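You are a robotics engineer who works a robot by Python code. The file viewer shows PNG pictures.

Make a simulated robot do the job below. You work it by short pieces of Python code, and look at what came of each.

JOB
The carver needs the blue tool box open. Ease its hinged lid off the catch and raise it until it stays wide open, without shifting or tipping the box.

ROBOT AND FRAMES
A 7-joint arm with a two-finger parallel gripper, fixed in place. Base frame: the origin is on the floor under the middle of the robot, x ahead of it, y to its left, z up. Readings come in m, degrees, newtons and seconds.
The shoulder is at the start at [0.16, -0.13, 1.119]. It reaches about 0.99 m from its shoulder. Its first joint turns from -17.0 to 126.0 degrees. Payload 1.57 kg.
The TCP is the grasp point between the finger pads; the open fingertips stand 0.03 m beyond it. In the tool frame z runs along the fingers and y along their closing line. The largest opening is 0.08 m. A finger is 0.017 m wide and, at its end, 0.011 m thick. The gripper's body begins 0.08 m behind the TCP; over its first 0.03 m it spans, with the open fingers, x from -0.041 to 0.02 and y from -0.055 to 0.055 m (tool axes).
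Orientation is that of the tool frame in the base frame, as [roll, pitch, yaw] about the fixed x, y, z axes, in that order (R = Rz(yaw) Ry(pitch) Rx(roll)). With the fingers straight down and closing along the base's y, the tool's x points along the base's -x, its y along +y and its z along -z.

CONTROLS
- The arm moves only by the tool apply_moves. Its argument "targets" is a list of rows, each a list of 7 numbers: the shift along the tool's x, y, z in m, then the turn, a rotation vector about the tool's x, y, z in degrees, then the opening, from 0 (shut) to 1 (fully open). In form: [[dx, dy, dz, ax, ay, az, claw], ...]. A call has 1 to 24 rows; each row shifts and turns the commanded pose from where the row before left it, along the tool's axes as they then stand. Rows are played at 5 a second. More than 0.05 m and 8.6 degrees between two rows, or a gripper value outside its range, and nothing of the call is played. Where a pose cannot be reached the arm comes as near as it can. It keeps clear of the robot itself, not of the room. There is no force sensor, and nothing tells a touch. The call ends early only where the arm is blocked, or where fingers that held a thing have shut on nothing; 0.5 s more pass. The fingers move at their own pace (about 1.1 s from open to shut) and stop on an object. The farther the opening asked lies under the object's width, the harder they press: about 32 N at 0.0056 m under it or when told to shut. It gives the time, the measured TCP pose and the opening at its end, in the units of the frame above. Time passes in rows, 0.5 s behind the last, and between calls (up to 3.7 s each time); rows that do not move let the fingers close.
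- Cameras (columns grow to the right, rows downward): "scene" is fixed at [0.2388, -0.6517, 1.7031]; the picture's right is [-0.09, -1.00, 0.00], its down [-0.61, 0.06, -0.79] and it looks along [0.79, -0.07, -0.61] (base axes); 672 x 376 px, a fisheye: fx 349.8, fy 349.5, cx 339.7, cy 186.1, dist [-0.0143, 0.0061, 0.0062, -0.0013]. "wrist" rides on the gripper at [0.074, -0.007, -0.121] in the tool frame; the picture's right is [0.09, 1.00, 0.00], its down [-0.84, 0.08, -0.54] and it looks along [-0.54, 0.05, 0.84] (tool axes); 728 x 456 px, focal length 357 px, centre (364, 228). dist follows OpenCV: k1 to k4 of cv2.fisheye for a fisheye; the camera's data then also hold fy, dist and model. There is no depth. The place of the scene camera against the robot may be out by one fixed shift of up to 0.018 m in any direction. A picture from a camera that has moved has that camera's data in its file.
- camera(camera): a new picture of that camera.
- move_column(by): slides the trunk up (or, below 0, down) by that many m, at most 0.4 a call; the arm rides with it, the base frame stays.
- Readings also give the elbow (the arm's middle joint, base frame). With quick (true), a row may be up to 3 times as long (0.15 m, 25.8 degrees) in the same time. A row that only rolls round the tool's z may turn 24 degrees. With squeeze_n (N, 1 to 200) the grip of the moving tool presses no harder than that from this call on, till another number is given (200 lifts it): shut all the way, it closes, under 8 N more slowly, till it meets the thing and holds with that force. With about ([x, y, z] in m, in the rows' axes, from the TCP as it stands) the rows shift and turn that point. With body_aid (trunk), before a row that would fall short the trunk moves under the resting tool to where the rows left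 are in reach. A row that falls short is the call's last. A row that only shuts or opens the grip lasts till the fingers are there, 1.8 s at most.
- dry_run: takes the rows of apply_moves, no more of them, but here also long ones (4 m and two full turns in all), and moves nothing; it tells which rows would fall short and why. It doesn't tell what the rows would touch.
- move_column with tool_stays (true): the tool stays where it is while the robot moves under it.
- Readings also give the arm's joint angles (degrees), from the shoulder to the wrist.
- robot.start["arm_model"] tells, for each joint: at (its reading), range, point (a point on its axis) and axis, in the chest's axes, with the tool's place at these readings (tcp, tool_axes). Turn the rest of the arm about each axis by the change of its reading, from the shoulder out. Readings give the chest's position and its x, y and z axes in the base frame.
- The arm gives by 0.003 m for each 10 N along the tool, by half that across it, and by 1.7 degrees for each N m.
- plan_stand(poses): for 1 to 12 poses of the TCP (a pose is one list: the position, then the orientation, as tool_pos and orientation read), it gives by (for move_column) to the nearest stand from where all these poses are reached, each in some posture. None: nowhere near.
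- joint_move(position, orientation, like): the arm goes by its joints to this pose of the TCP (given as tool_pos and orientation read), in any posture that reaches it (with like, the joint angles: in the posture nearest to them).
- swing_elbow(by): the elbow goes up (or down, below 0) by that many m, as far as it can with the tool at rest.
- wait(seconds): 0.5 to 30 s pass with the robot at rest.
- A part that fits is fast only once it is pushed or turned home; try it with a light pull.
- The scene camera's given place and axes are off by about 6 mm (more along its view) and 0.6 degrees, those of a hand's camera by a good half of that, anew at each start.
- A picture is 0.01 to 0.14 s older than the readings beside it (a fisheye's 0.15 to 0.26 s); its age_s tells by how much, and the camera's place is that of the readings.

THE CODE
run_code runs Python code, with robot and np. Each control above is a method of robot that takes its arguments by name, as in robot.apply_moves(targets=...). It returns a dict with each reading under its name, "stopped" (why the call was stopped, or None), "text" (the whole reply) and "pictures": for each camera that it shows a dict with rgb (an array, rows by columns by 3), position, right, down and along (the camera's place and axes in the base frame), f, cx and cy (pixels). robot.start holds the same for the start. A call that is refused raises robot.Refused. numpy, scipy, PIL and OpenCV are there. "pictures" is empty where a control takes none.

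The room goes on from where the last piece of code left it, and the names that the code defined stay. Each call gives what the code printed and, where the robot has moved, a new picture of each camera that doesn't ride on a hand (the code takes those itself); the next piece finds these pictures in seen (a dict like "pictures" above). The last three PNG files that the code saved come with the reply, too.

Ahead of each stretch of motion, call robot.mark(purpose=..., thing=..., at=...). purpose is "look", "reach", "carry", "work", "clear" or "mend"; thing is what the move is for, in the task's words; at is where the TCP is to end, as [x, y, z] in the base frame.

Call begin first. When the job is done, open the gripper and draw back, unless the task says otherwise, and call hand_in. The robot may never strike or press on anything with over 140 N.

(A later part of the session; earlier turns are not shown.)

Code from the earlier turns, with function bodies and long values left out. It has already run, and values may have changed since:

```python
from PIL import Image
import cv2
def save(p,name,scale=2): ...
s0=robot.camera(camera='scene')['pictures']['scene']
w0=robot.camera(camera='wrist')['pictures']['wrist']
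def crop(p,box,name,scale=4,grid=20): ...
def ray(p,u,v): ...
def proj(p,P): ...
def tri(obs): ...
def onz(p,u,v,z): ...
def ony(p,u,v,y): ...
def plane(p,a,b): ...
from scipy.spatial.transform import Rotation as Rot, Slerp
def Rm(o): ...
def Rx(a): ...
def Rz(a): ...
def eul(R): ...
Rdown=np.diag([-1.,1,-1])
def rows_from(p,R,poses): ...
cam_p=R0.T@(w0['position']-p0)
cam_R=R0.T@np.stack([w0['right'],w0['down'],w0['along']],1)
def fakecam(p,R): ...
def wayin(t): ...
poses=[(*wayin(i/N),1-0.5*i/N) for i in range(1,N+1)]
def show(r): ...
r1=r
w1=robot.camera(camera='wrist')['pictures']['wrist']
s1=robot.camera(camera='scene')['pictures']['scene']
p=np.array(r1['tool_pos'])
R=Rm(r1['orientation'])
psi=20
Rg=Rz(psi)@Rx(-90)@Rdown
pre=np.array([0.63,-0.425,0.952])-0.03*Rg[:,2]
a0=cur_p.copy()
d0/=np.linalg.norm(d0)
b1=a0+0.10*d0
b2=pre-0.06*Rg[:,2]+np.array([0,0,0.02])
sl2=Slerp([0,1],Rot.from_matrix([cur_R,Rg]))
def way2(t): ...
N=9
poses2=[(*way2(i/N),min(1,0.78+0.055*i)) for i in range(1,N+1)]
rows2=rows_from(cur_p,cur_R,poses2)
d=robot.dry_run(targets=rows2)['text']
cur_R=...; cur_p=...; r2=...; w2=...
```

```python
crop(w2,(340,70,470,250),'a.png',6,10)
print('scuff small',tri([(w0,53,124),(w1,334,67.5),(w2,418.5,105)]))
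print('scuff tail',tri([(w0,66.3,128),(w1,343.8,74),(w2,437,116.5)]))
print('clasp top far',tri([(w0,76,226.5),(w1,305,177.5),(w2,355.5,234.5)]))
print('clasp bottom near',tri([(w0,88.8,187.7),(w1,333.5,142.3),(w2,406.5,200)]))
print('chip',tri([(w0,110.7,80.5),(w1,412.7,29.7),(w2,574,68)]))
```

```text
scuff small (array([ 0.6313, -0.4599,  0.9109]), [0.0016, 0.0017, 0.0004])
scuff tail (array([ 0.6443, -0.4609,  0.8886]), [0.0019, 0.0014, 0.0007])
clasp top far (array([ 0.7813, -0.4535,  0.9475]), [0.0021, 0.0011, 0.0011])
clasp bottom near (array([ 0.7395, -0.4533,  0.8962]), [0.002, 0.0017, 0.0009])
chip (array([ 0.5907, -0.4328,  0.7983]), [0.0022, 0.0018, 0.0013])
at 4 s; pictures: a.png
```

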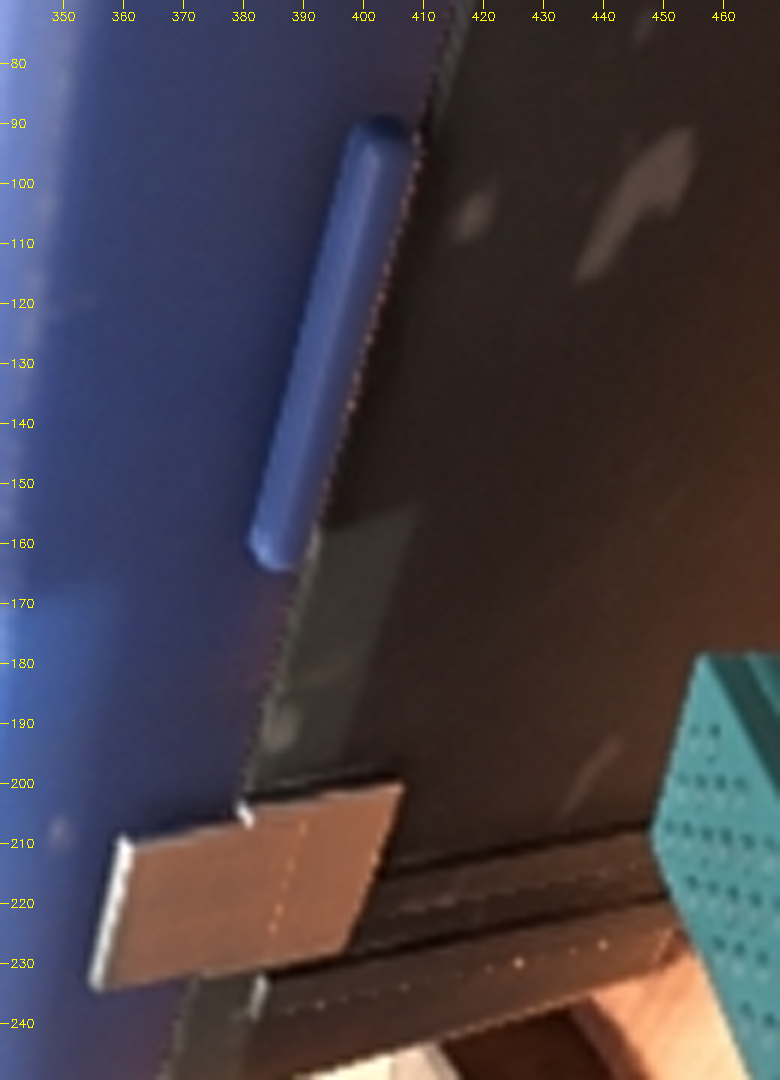

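```python
r=robot.apply_moves(targets=rows2[5:]);show(r);r3=r
cur_p,cur_R=poses2[-1][:2];print(cur_p,eul(cur_R))
w3=robot.camera(camera='wrist')['pictures']['wrist'];save(w3,'w3.png')
s3=robot.camera(camera='scene')['pictures']['scene']
crop(w3,(330,120,480,310),'a.png',6,10)
```

```text
{'stopped': None, 'time': 5.3, 'tool_pos': [0.6198, -0.3974, 0.9495], 'orientation': [-89.6, -0.1, -160.1], 'gripper_width': 0.0797, 'joint angles': [19.7, 57.7, 12.4, 124.9, -123.2, 100.2, 85.9], 'elbow': [0.5046, -0.2441, 1.3018], 'chest position': [0.1604, -0.0001, 1.1189]}
[ 0.6197394  -0.39680922  0.952     ] [-9.00000000e+01  1.27222187e-14 -1.60000000e+02]
at 5 s; pictures: scene, w3.png, a.png
```

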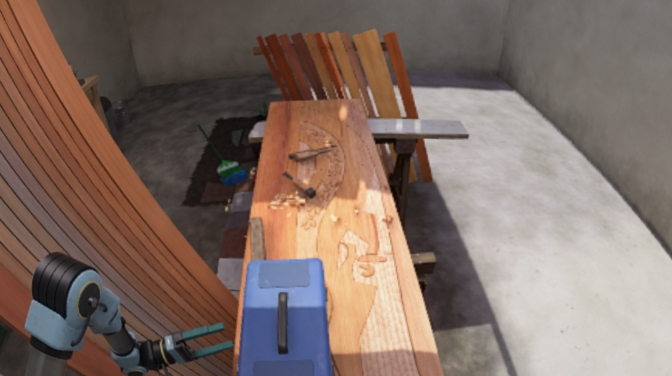

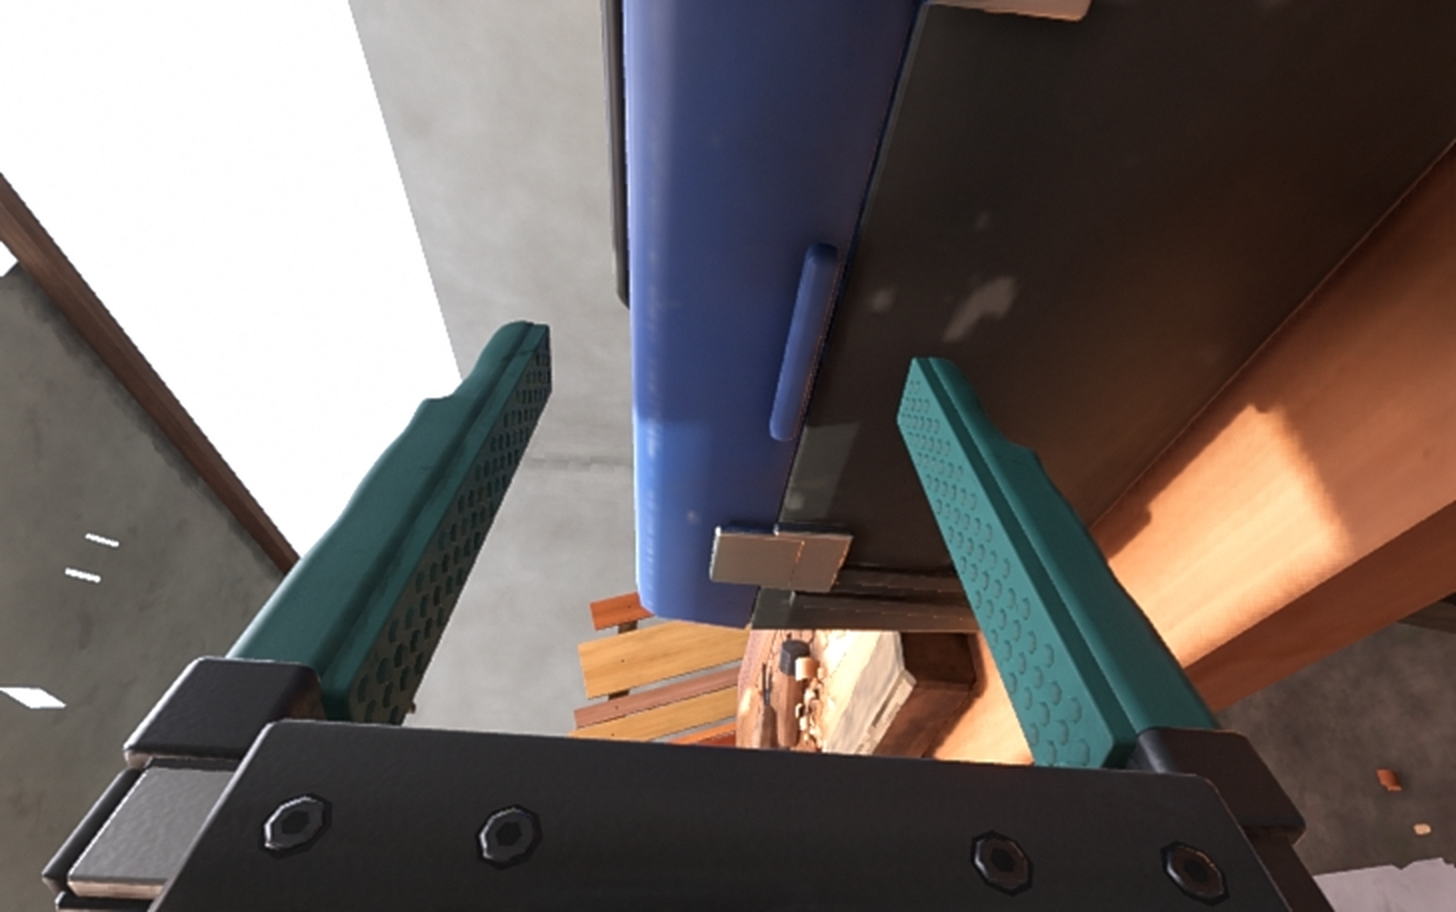

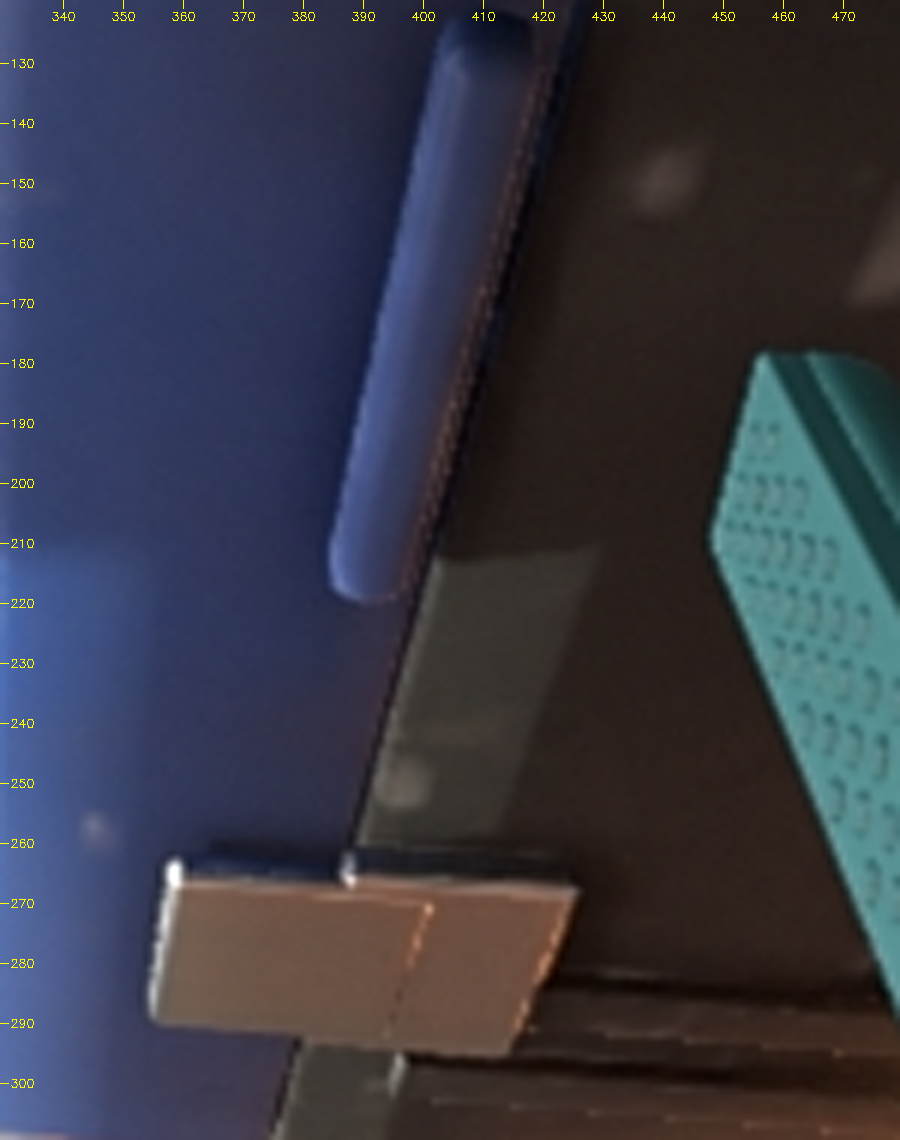

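```python
from scipy.optimize import least_squares
W=[w0,w1,w2,w3]
feats={
'scuff':[(53,124),(334,67.5),(418.5,105),(440.5,149.5)],
'tail':[(66.3,128),(343.8,74),(436.3,116.3),(472,170)],
'clasp_tf':[(76,226.5),(305,177.5),(355.5,234.3),(355.3,289.5)],
'clasp_bn':[(88.8,187.7),(333.5,142.3),(406.5,200),(425.8,267.3)],
'clasp_bf':[(97.5,211.5),(329.5,167),(397,227.3),(414.3,295)],
'glint':[(76.3,197),(318.3,149.2),(380.2,205),(387.5,264.5)],
'lidspot':[(58.8,207.5),(299.5,156),(349.5,208),(345.3,257.5)],
'spot2':[(72.8,186.5),(321,136.5),(386.5,190.8),(397,250)],
'rib':[(92.8,223.3),(320.6,176.8),(382.7,235),(395.8,298.5)],
'chip':[(110.7,80.5),(412.7,29.7),(574,68),None],
}
names=list(feats)
X0=np.array([tri([(W[i],*q) for i,q in enumerate(feats[n]) if q])[0] for n in names])
def corr(p,c):
    M=np.stack([p['right'],p['down'],p['along']],1);M2=M@Rot.from_rotvec(c[3:6]).as_matrix()
    q=dict(p);q.update(position=p['position']+M@c[:3],right=M2[:,0],down=M2[:,1],along=M2[:,2]);return q
fc=fakecam(np.zeros(3),np.eye(3))
tips=np.array([[0.0085,0.04,0.03],[-0.0085,0.04,0.03],[0.0085,-0.04,0.03],[-0.0085,-0.04,0.03]])
tip_px=np.array([[456,178.3],[447.7,210],[274,162],[275.3,195]])
print(proj(fc,tips))
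def res(v):
    c=v[:6];X=v[6:].reshape(-1,3);o=[c[:3]/0.003,c[3:]/np.radians(0.35)]
    for n,x in zip(names,X):
        for i,q in enumerate(feats[n]):
            if q:o.append((proj(corr(W[i],c),x)[0]-q)/0.6)
    o.append(((proj(corr(fc,c),tips)-tip_px)/1.0).ravel())
    return np.concatenate(o)
sol=least_squares(res,np.r_[np.zeros(6),X0.ravel()]);cc=sol.x[:6];X=sol.x[6:].reshape(-1,3)
sd=np.sqrt(np.diag(np.linalg.inv(sol.jac.T@sol.jac)))
print(cc[:3],np.degrees(cc[3:]),np.sqrt(np.mean(sol.fun**2)))
for n,x,x0,s in zip(names,X,X0,sd[6:].reshape(-1,3)):print(n,x.round(4),x0,s.round(4))
print(proj(corr(fc,cc),tips))
Wc=[corr(w,cc) for w in W]
g=w3.copy();g['rgb']=(255*(w3['rgb']/255.)**0.55).astype(np.uint8);crop(g,(370,105,450,230),'a.png',9,10)
```

```text
[[454.73044124 176.48453248]
 [446.74073954 208.5429234 ]
 [279.43251277 161.41289526]
 [280.72851519 195.01159232]]
[ 0.00159377 -0.00011875  0.005022  ] [ 0.31744874 -0.16003989 -0.29356548] 0.7247647461953862
scuff [ 0.6306 -0.4582  0.912 ] [ 0.6311 -0.459   0.9116] [0.0009 0.001  0.0005]
tail [ 0.6423 -0.4581  0.8918] [ 0.6434 -0.4591  0.8906] [0.001  0.0011 0.0007]
clasp_tf [ 0.7815 -0.4544  0.9451] [ 0.782  -0.4533  0.9468] [0.0013 0.0009 0.0005]
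clasp_bn [ 0.739  -0.4545  0.895 ] [ 0.7401 -0.4535  0.8955] [0.0013 0.001  0.0007]
clasp_bf [ 0.7837 -0.4543  0.8947] [ 0.7847 -0.453   0.8957] [0.0014 0.001  0.0007]
glint [ 0.7411 -0.4556  0.9236] [ 0.7418 -0.4547  0.9247] [0.0012 0.0009 0.0006]
lidspot [ 0.7421 -0.4593  0.9555] [ 0.7425 -0.4585  0.9571] [0.0011 0.0009 0.0005]
spot2 [ 0.7245 -0.4582  0.9191] [ 0.7255 -0.4578  0.9198] [0.0012 0.001  0.0006]
rib [ 0.7989 -0.4577  0.908 ] [ 0.8    -0.4566  0.9091] [0.0015 0.001  0.0007]
chip [ 0.5904 -0.4333  0.7997] [ 0.5907 -0.4328  0.7983] [0.002  0.0036 0.005 ]
[[455.26947101 177.57735267]
 [446.94873924 210.61168907]
 [274.53850012 161.17242824]
 [276.00077217 195.82985749]]
at 5 s; pictures: a.png
```

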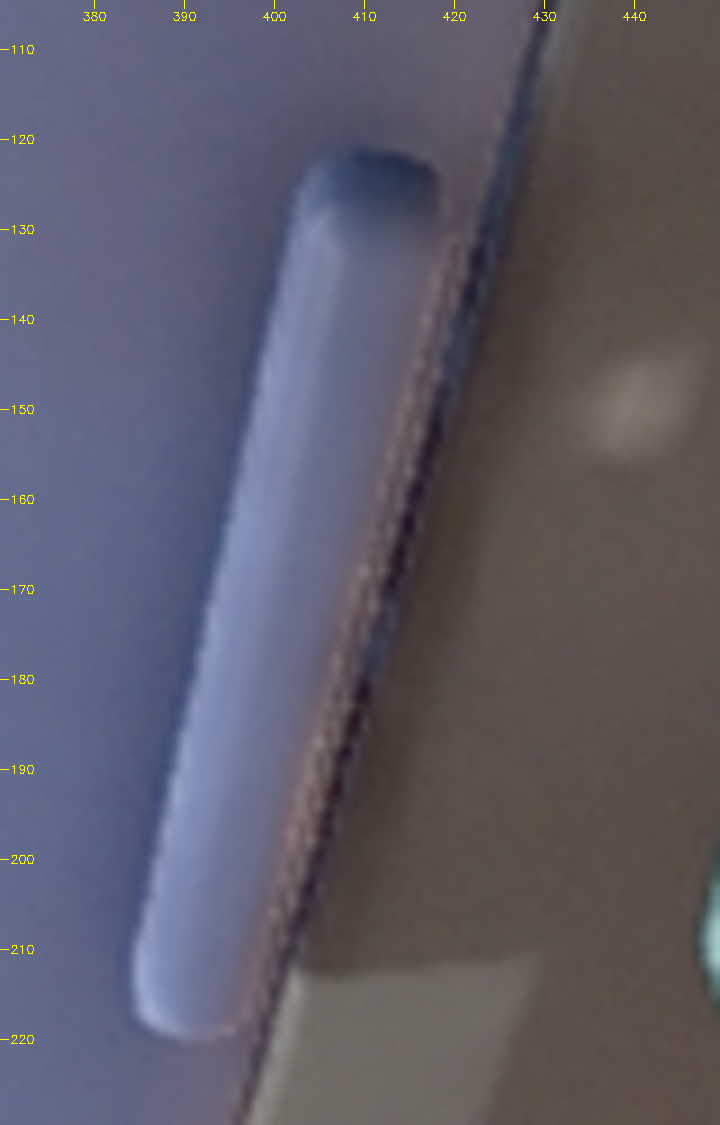

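```python
def toolpose(w):
    M=np.stack([w['right'],w['down'],w['along']],1);R=M@cam_R.T;return w['position']-R@cam_p,R
for w,r,c in ((w1,r1,poses[6]),(w2,r2,poses2[4]),(w3,r3,poses2[-1])):
    p,R=toolpose(w);print(p.round(4),r['tool_pos'],c[0].round(4),eul(R).round(1),eul(c[1]).round(1))
w=Wc[3]
print('tab near root',ony(w,411,121,-0.459),'far',ony(w,391,220,-0.454))
print('tab top',ony(w,394,165,-0.457),'tab bot',ony(w,411.5,165,-0.457),'seam',ony(w,415.5,165,-0.459))
print('lid top',ony(w,315,160,-0.472),ony(w,312,50,-0.472))
print('tray front/back',tri([(Wc[0],21,218.5),(Wc[1],266,151),(Wc[2],315,188)]))
for z in (0.980,0.984):print(onz(Wc[1],266,151,z),onz(Wc[1],210,109,z),onz(Wc[1],240,120,z),onz(Wc[1],195,62,z-0.003))
# tab outer silhouette in the high views
for w,q in ((Wc[0],(54.8,140)),(Wc[1],(326.8,90)),(Wc[2],(400.8,130))):
    print([ony(w,*q,y)[1:].tolist() for y in(-0.455,-0.453,-0.451)])
for w,q in ((Wc[0],(46,140)),(Wc[1],(319,90)),(Wc[2],(388,130))):
    print('root',[ony(w,*q,y)[1:].tolist() for y in(-0.460,-0.458)])
```

```text
[ 0.5494 -0.2227  1.1561] [0.5491, -0.2228, 1.1575] [ 0.5519 -0.2222  1.1563] [-141.     6.1 -166.8] [-140.8    6.2 -167.1]
[ 0.5848 -0.3212  1.0175] [0.5854, -0.3204, 1.0192] [ 0.587  -0.3205  1.0193] [-112.6    3.5 -162.2] [-112.4    3.5 -162.4]
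[ 0.6208 -0.3987  0.9497] [0.6198, -0.3974, 0.9495] [ 0.6197 -0.3968  0.952 ] [ -89.8   -0.3 -159.9] [ -90.    0. -160.]
tab near root [ 0.6165 -0.459   0.93  ] far [ 0.6863 -0.454   0.9292]
tab top [ 0.6435 -0.457   0.934 ] tab bot [ 0.6423 -0.457   0.9248] seam [ 0.6438 -0.459   0.9222]
lid top [ 0.6591 -0.472   0.9784] [ 0.5943 -0.472   0.9784]
tray front/back (array([ 0.7507, -0.5004,  0.9781]), [0.0009, 0.0007, 0.0017])
[ 0.7486 -0.4971  0.98  ] [ 0.7506 -0.6242  0.98  ] [ 0.7308 -0.552   0.98  ] [ 0.695  -0.6545  0.977 ]
[ 0.7442 -0.4922  0.984 ] [ 0.7461 -0.6173  0.984 ] [ 0.7266 -0.5462  0.984 ] [ 0.6914 -0.6473  0.981 ]
[[-0.455, 0.9234], [-0.453, 0.9257], [-0.451, 0.928]]
[[-0.455, 0.9229], [-0.453, 0.9252], [-0.451, 0.9275]]
[[-0.455, 0.9243], [-0.453, 0.9257], [-0.451, 0.927]]
root [[-0.46, 0.9318], [-0.458, 0.9341]]
root [[-0.46, 0.9313], [-0.458, 0.9335]]
root [[-0.46, 0.9332], [-0.458, 0.9344]]
at 5 s; pictures: none, as the robot has not moved
```

```python
def Rtool(psi,al=0): return Rx(al)@Rz(psi)@Rx(-90)@Rdown
corner=np.array([0.0085,0.04,0.03])   # leading corner of the lower pad
R=Rtool(14);print(R@[1,0,0])
ph=np.array([0.633,-0.4555,0.919])-R@corner
poses3=[(cur_p+(ph-cur_p)*t,Rtool(20-6*t),1) for t in (0.45,0.8,1.0)]
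def go(poses,**k):
    global cur_p,cur_R
    r=robot.apply_moves(targets=rows_from(cur_p,cur_R,poses),**k);show(r)
    cur_p,cur_R=poses[-1][:2];print('cmd',cur_p.round(4),eul(cur_R).round(1));return r
robot.mark(purpose='reach',thing="tab of the blue tool box's lid",at=[float(x) for x in ph])
r4=go(poses3)
w4=robot.camera(camera='wrist')['pictures']['wrist'];save(w4,'w4.png')
p,R=toolpose(w4);print(p,eul(R),'corner',p+R@corner)
def bright(w,gm=0.55):
    g=w.copy();g['rgb']=(255*(w['rgb']/255.)**gm).astype(np.uint8);return g
crop(bright(w4),(380,120,520,280),'a.png',7,10)
print(proj(corr(w4,cc),X).round(1))
```

```text
[-0.97029573 -0.2419219   0.        ]
{'stopped': None, 'time': 6.2, 'tool_pos': [0.6342, -0.4248, 0.9591], 'orientation': [-89.9, -0.1, -166.0], 'gripper_width': 0.0796, 'joint angles': [21.7, 57.1, 13.1, 118.9, -119.6, 97.5, 80.5], 'elbow': [0.4946, -0.2558, 1.3062], 'chest position': [0.1604, -0.0001, 1.1182]}
cmd [ 0.634  -0.4243  0.959 ] [ -90.    0. -166.]
[ 0.63336883 -0.42540869  0.95844843] [-8.98440829e+01 -1.56901991e-01 -1.65938689e+02] corner [ 0.63232873 -0.4567077   0.91855427]
[[470.2 173.8]
 [504.9 197.7]
 [364.7 334.8]
 [446.2 310.1]
 [431.2 341.1]
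 [402.6 306.9]
 [354.9 299.1]
 [413.9 290.1]
 [409.7 344.6]
 [854.8 155.6]]
at 6 s; pictures: scene, w4.png, a.png
```

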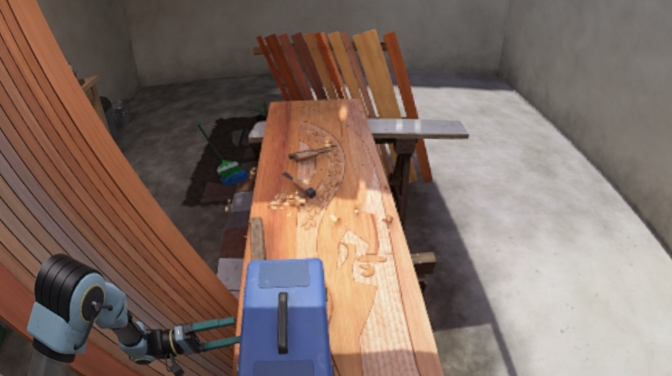

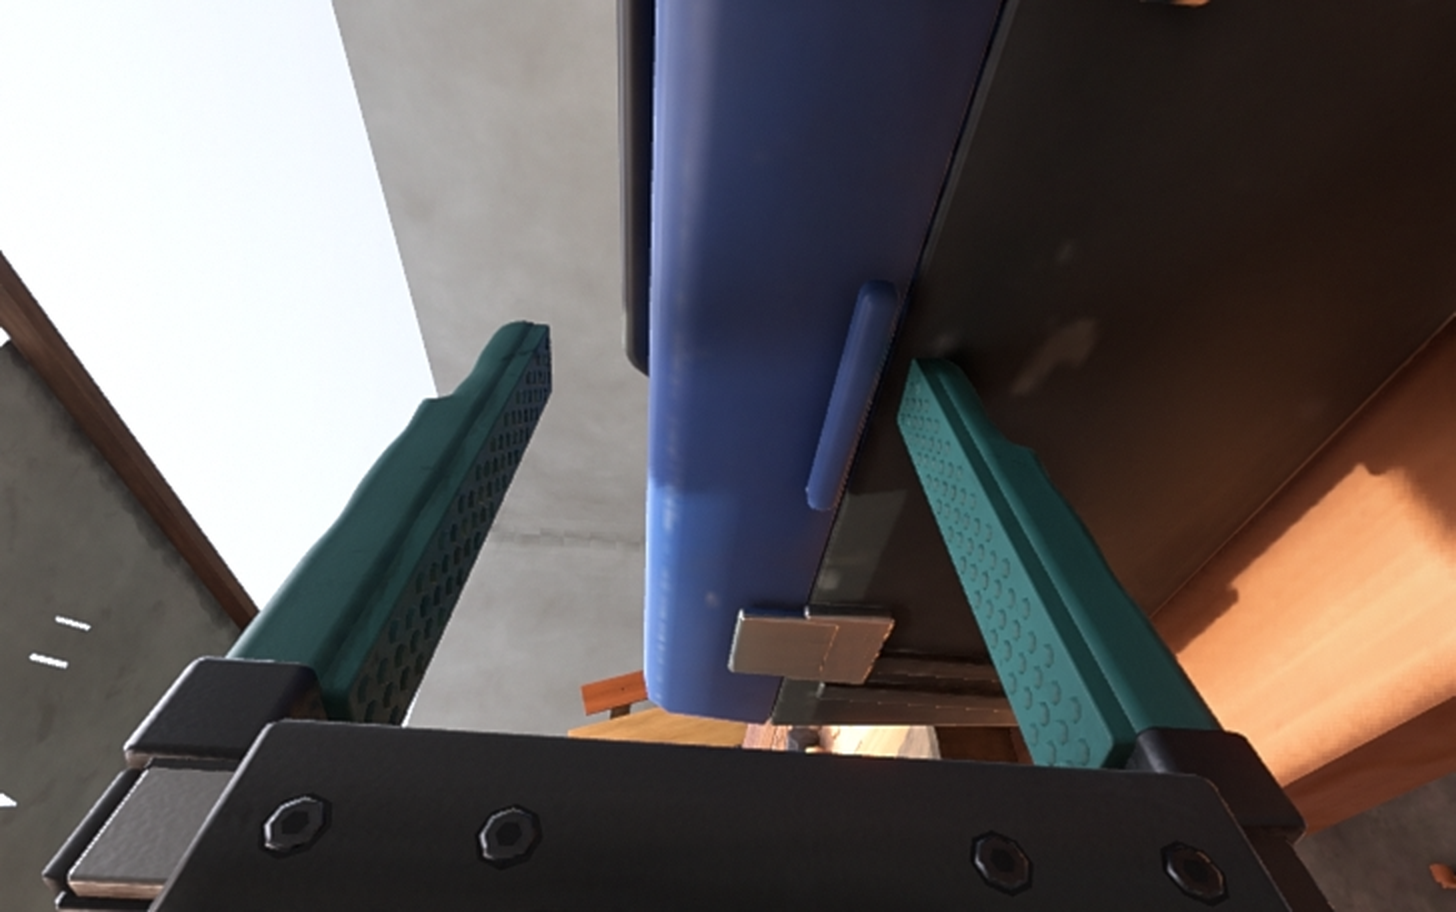

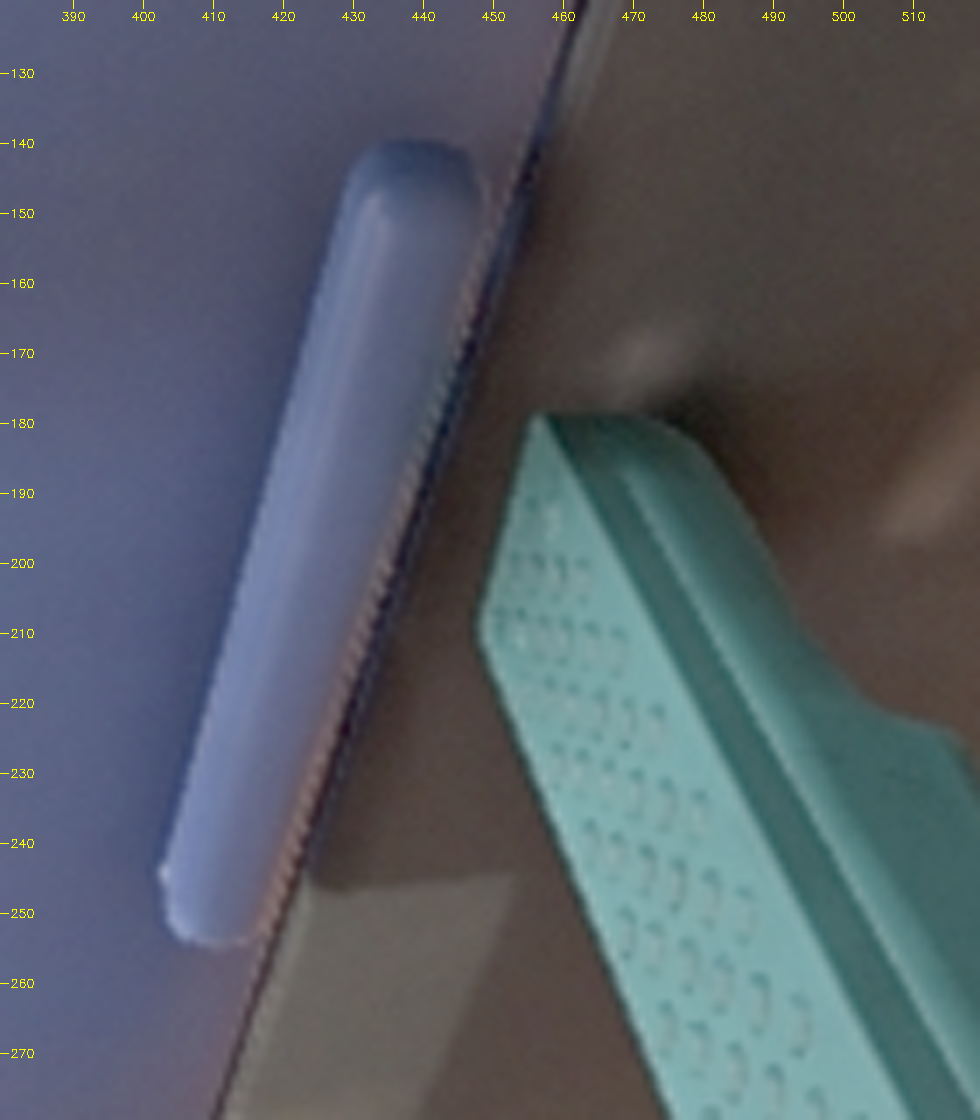

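```python
R=Rtool(14)
poses4=[(np.array([0.633,y,z])-R@corner,R,1) for y,z in ((-0.4563,0.923),(-0.4565,0.926),(-0.4565,0.929),(-0.4566,0.932),(-0.4568,0.935),(-0.4570,0.938),(-0.4572,0.941))]
robot.mark(purpose='work',thing="hinged lid of the blue tool box: ease it off the catch",at=[float(x) for x in poses4[-1][0]])
r5=go(poses4)
w5=robot.camera(camera='wrist')['pictures']['wrist'];save(w5,'w5.png')
p,R=toolpose(w5);print(p,eul(R),'corner',p+R@corner)
crop(bright(w5),(380,120,520,280),'a.png',7,10)
print(proj(corr(w5,cc),X).round(1))
```

```text
{'stopped': None, 'time': 7.8, 'tool_pos': [0.6331, -0.4273, 0.9819], 'orientation': [-90.3, -0.2, -165.9], 'gripper_width': 0.0797, 'joint angles': [22.1, 53.6, 13.3, 120.5, -119.4, 95.9, 79.0], 'elbow': [0.4818, -0.2506, 1.3279], 'chest position': [0.1605, -0.0001, 1.1182]}
cmd [ 0.634 -0.426  0.981] [ -90.    0. -166.]
[ 0.63385573 -0.42634888  0.97980791] [-9.02883427e+01 -7.66489896e-02 -1.65885365e+02] corner [ 0.63282301 -0.4573343   0.93966945]
[[517.1 177.9]
 [549.  201.3]
 [393.1 337.2]
 [477.8 312.4]
 [459.1 343.1]
 [434.2 309.5]
 [386.2 302. ]
 [446.9 292.8]
 [436.3 346.6]
 [914.8 160. ]]
at 8 s; pictures: scene, w5.png, a.png
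```

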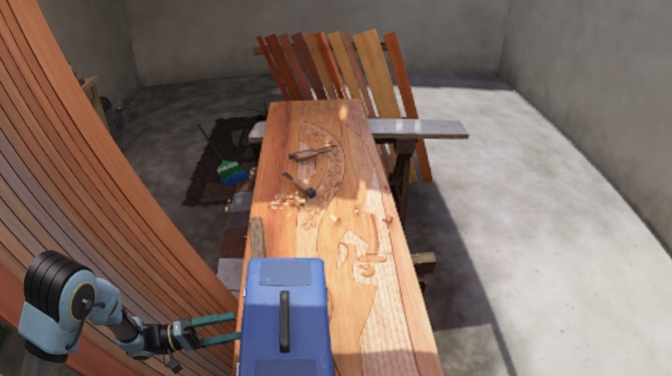

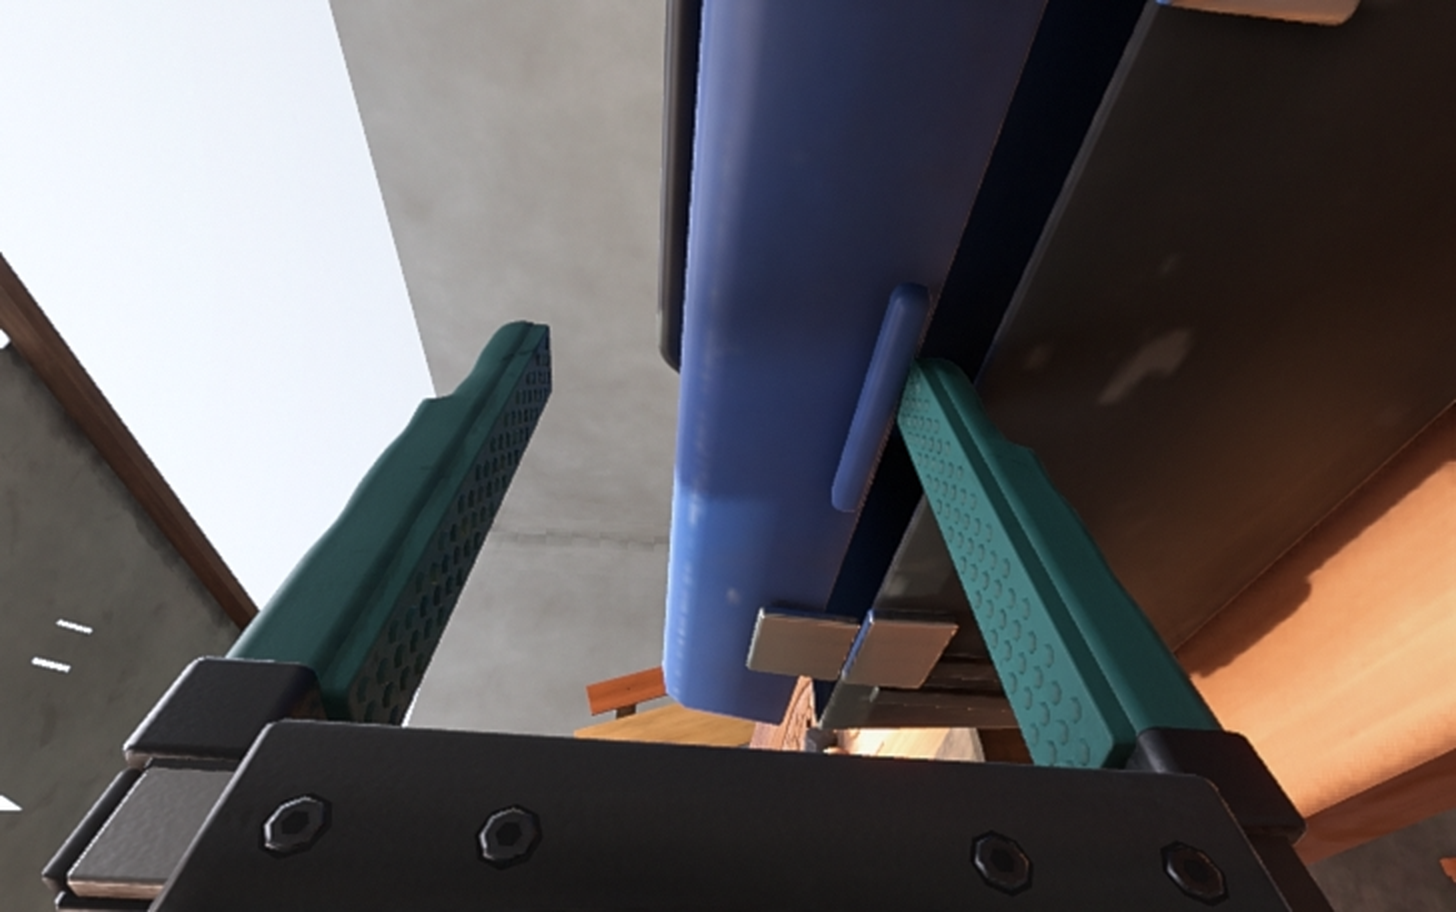

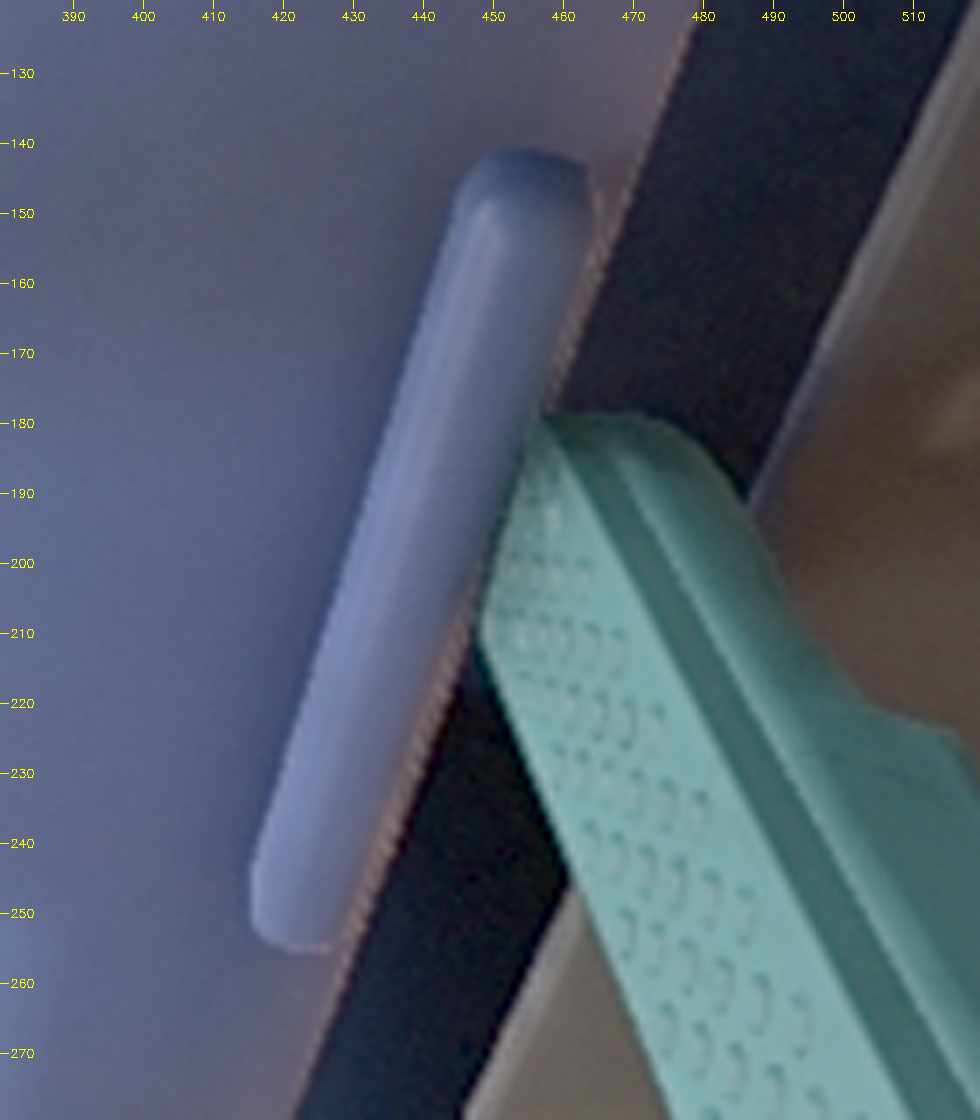

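```python
H=np.array([0.,-0.668,0.9225]);RW=0.2085   # hinge, radius of the lid's front wall
def lidpose(th,u,n,lead,psi=14,x=0.633,gap=0.08):
    # corner of the lower pad at (u inward of the front wall, n above the rim) in the lid's frame
    c=H+Rx(th)@np.array([x,RW-u,n]);R=Rtool(psi,th+lead)
    return (c-R@np.array([0.0085,gap/2,0.03]),R,gap/0.08)
c=cur_p+cur_R@corner;print(Rx(-4.4)@(c-H)-[0,RW,0])
poses5=[]
N=14
for i in range(1,N+1):
    t=i/N;s=t*t*(3-2*t)*0.4+0.6*t
    poses5.append(lidpose(4.4+4.6*t,-0.0016+0.0002*t if i>1 else -0.002,0.002-0.003*s,-4.4+39.4*s))
rw=rows_from(cur_p,cur_R,poses5);print(np.round(rw,4));d=robot.dry_run(targets=rw)['text'];print(d)
if d.startswith('every'):
    robot.mark(purpose='work',thing="hinged lid of the blue tool box: raise it",at=[float(x) for x in poses5[-1][0]])
    r6=go(poses5)
    w6=robot.camera(camera='wrist')['pictures']['wrist'];save(w6,'w6.png')
    p,R=toolpose(w6);print(p,eul(R),'corner',p+R@corner,Rx(-9)@(p+R@corner-H)-[0,RW,0])
    crop(bright(w6),(380,120,520,280),'a.png',7,10)
    print(proj(corr(w6,cc),X).round(1))
```

```text
[0.633      0.00309802 0.0022731 ]
[[ 7.0000e-04 -1.9000e-03  2.7000e-03 -2.1801e+00 -0.0000e+00  5.4360e-01
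   1.0000e+00]
 [ 6.0000e-04 -2.4000e-03  2.3000e-03 -2.5814e+00  0.0000e+00  6.4360e-01
   1.0000e+00]
 [ 5.0000e-04 -2.6000e-03  2.1000e-03 -2.9158e+00  0.0000e+00  7.2700e-01
   1.0000e+00]
 [ 6.0000e-04 -2.7000e-03  2.3000e-03 -3.1832e+00 -0.0000e+00  7.9370e-01
   1.0000e+00]
 [ 6.0000e-04 -2.8000e-03  2.4000e-03 -3.3839e+00 -0.0000e+00  8.4370e-01
   1.0000e+00]
 [ 6.0000e-04 -2.8000e-03  2.4000e-03 -3.5176e+00 -0.0000e+00  8.7700e-01
   1.0000e+00]
 [ 6.0000e-04 -2.9000e-03  2.4000e-03 -3.5845e+00  0.0000e+00  8.9370e-01
   1.0000e+00]
 [ 6.0000e-04 -2.8000e-03  2.3000e-03 -3.5845e+00 -0.0000e+00  8.9370e-01
   1.0000e+00]
 [ 6.0000e-04 -2.8000e-03  2.2000e-03 -3.5176e+00  0.0000e+00  8.7700e-01
   1.0000e+00]
 [ 5.0000e-04 -2.7000e-03  2.1000e-03 -3.3839e+00 -0.0000e+00  8.4370e-01
   1.0000e+00]
 [ 5.0000e-04 -2.6000e-03  1.9000e-03 -3.1832e+00  0.0000e+00  7.9370e-01
   1.0000e+00]
 [ 4.0000e-04 -2.5000e-03  1.6000e-03 -2.9158e+00 -0.0000e+00  7.2700e-01
   1.0000e+00]
 [ 3.0000e-04 -2.3000e-03  1.3000e-03 -2.5814e+00 -0.0000e+00  6.4360e-01
   1.0000e+00]
 [ 2.0000e-04 -2.1000e-03  1.0000e-03 -2.1801e+00  0.0000e+00  5.4360e-01
   1.0000e+00]]
every row is in reach
{'stopped': None, 'time': 10.9, 'tool_pos': [0.6331, -0.4667, 1.0056], 'orientation': [-133.2, 9.8, -169.7], 'gripper_width': 0.0797, 'joint angles': [43.9, 33.3, 25.6, 118.6, -102.3, 45.6, 56.6], 'elbow': [0.3503, -0.2912, 1.4354], 'chest position': [0.1604, -0.0001, 1.1185]}
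cmd [ 0.634  -0.4659  1.0048] [-133.1    9.7 -169.8]
[ 0.63425668 -0.46693264  1.00481021] [-133.14469843    9.62680119 -169.54002808] corner [ 0.63319496 -0.46157138  0.95438908] [ 6.33194958e-01  3.75693248e-04 -7.96075005e-04]
[[513.7 145.4]
 [524.7 151.7]
 [415.2 333. ]
 [471.7 265.5]
 [455.2 298.2]
 [445.6 286.6]
 [411.  309.1]
 [453.1 266.7]
 [437.4 313.8]
 [690.5  37.4]]
at 11 s; pictures: scene, w6.png, a.png
```

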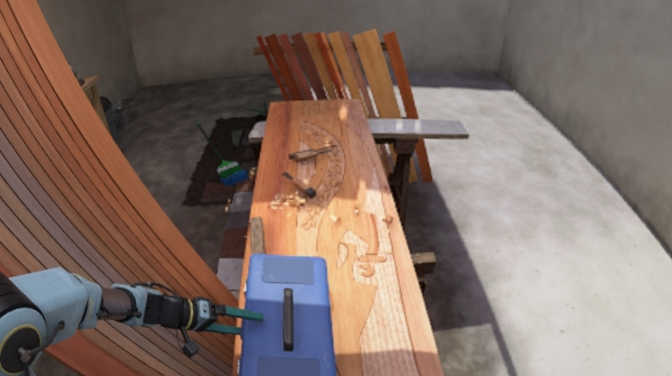

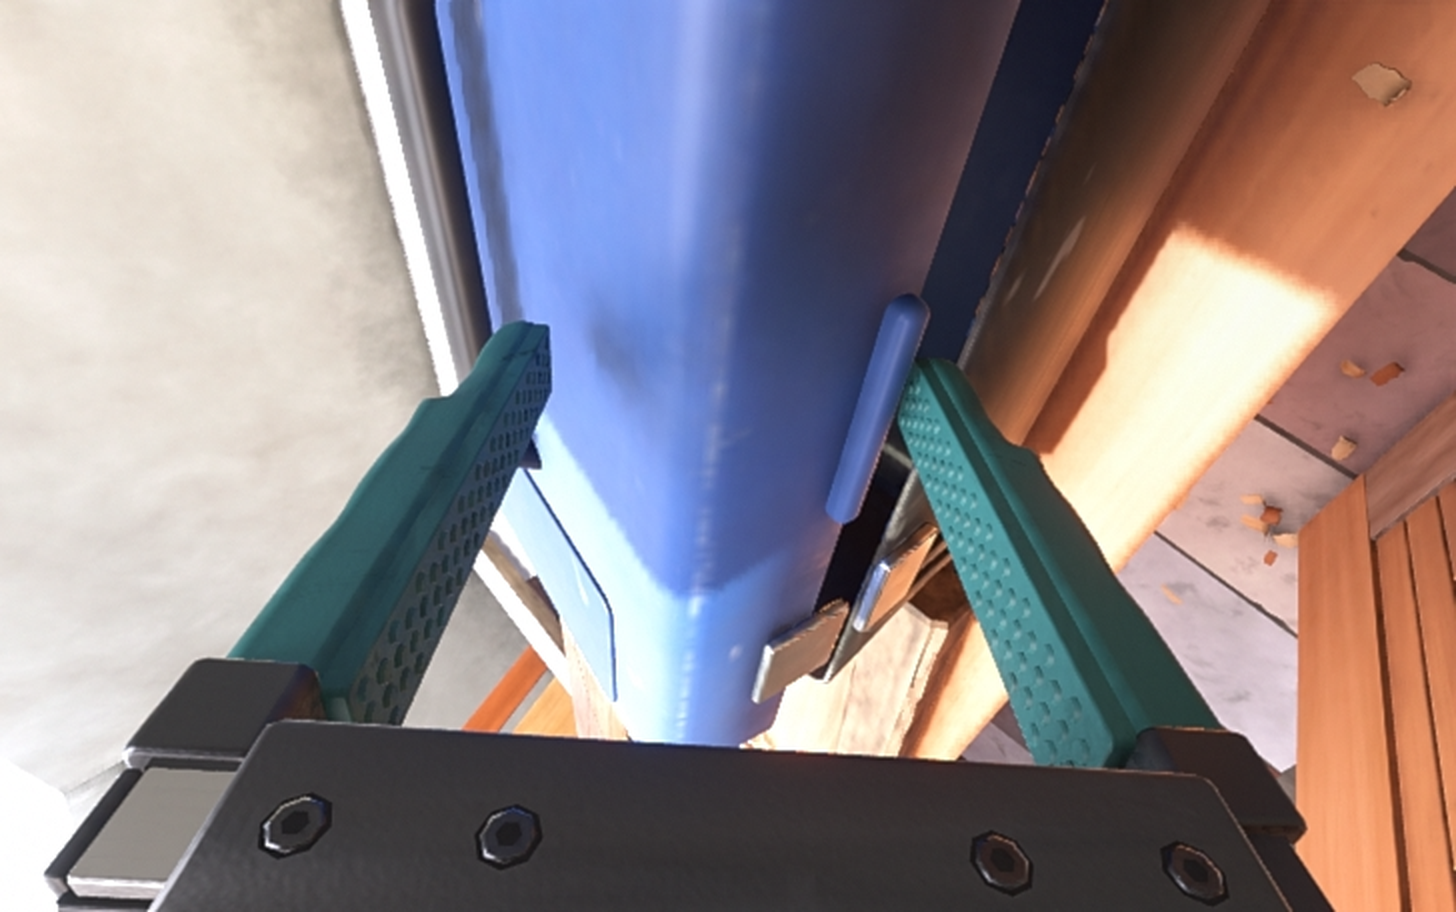

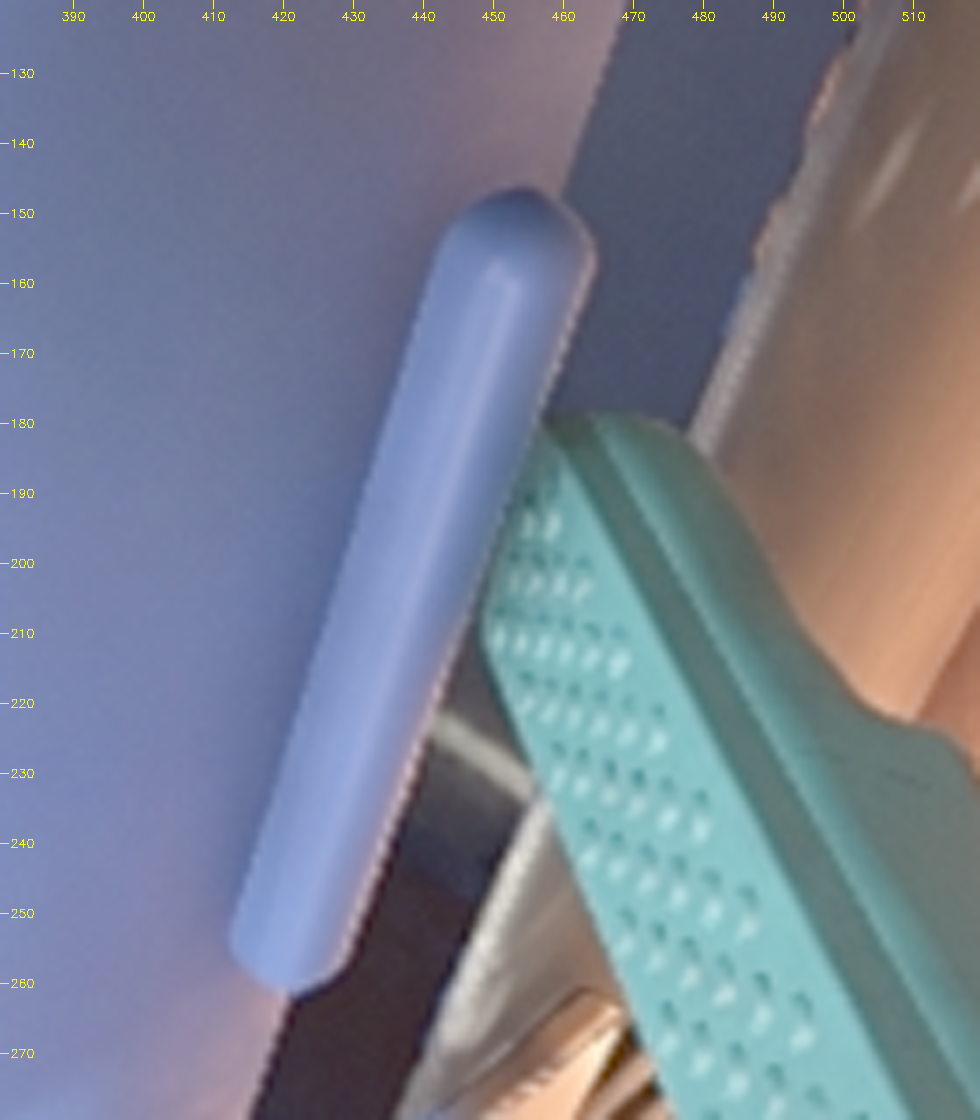

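```python
def nn(u,lead):
    t=np.tan(np.radians(lead));return min(0.0025-(u+0.005)*t,-u*t)
poses6=[lidpose(th,u,nn(u,44-th),44-th) for th,u in ((10,0.001),(11.5,0.004),(13.5,0.008))]
robot.mark(purpose='work',thing="hinged lid of the blue tool box: raise it",at=[float(x) for x in poses6[-1][0]])
r7=go(poses6)
w7=robot.camera(camera='wrist')['pictures']['wrist']
def overlay(w,pts,name):
    im=cv2.resize(bright(w,0.75)['rgb'],None,fx=2,fy=2,interpolation=cv2.INTER_CUBIC)
    for q in proj(w,pts): cv2.circle(im,(int(2*q[0]+1),int(2*q[1]+1)),4,(0,255,0),1)
    Image.fromarray(im).save(name)
overlay(corr(w7,cc),X[[0,1,3,4,5,8,9]],'w7.png')
```

```text
{'stopped': None, 'time': 12.0, 'tool_pos': [0.6331, -0.4782, 1.0148], 'orientation': [-133.2, 9.7, -169.6], 'gripper_width': 0.0797, 'joint angles': [44.9, 32.4, 25.3, 117.6, -101.0, 44.2, 54.0], 'elbow': [0.3458, -0.2898, 1.441], 'chest position': [0.1604, -0.0002, 1.1184]}
cmd [ 0.634  -0.4772  1.0147] [-133.1    9.7 -169.8]
at 12 s; pictures: scene, w7.png
```

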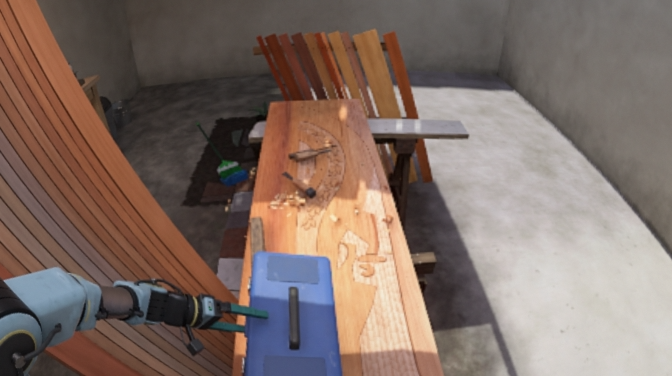

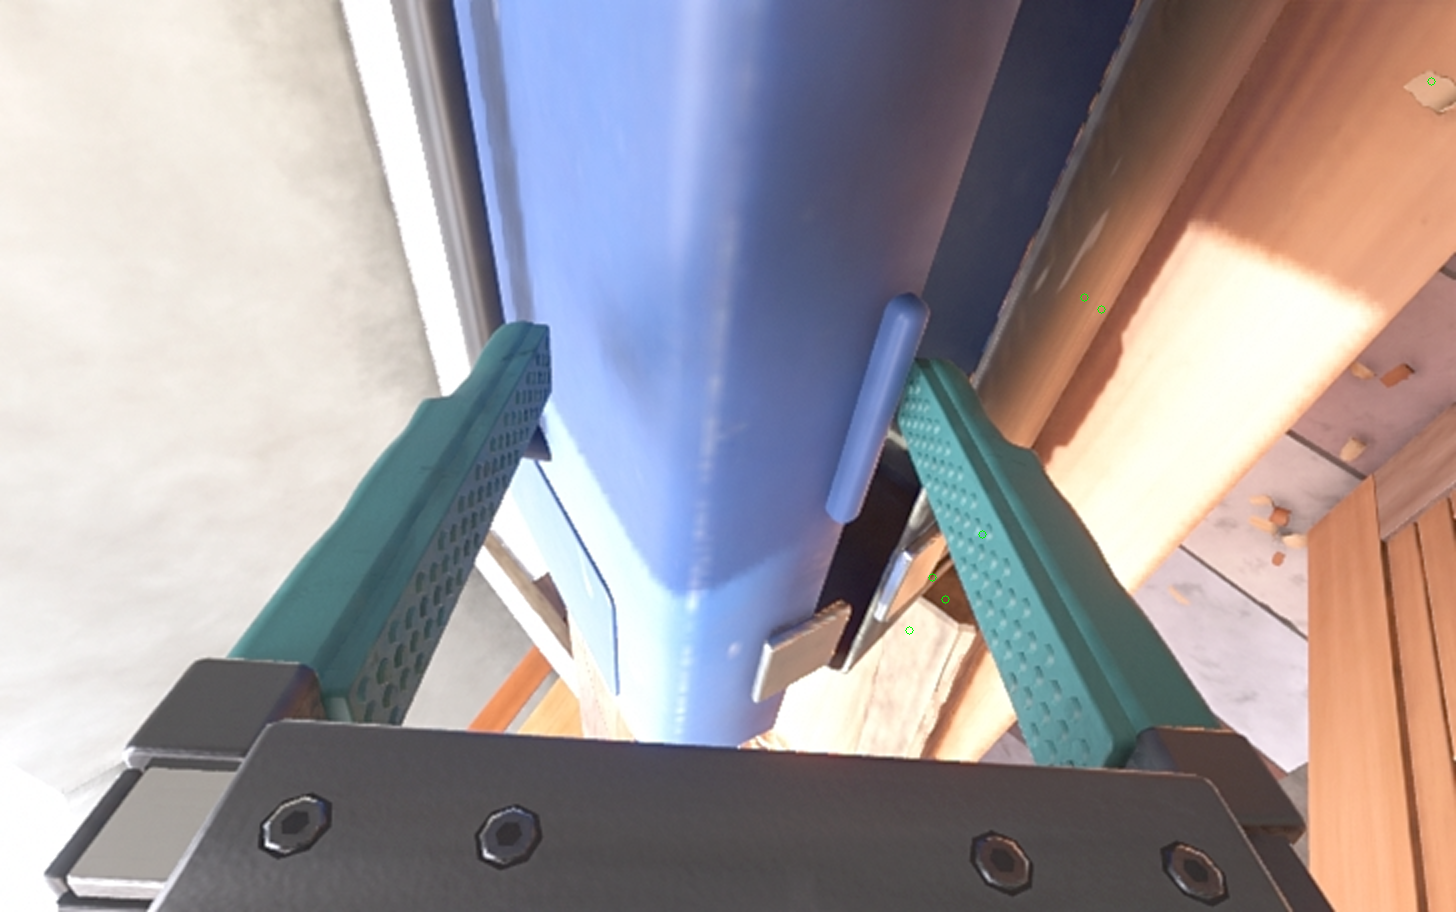

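```python
crop(bright(w7,0.7),(350,200,510,380),'a.png',6,10)
crop(bright(w7,0.6),(430,60,600,200),'b.png',6,10)
crop(bright(w6,0.7),(350,200,510,380),'c.png',6,10)
s7=robot.camera(camera='scene')['pictures']['scene']
```

```text
at 12 s; pictures: a.png, b.png, c.png
```

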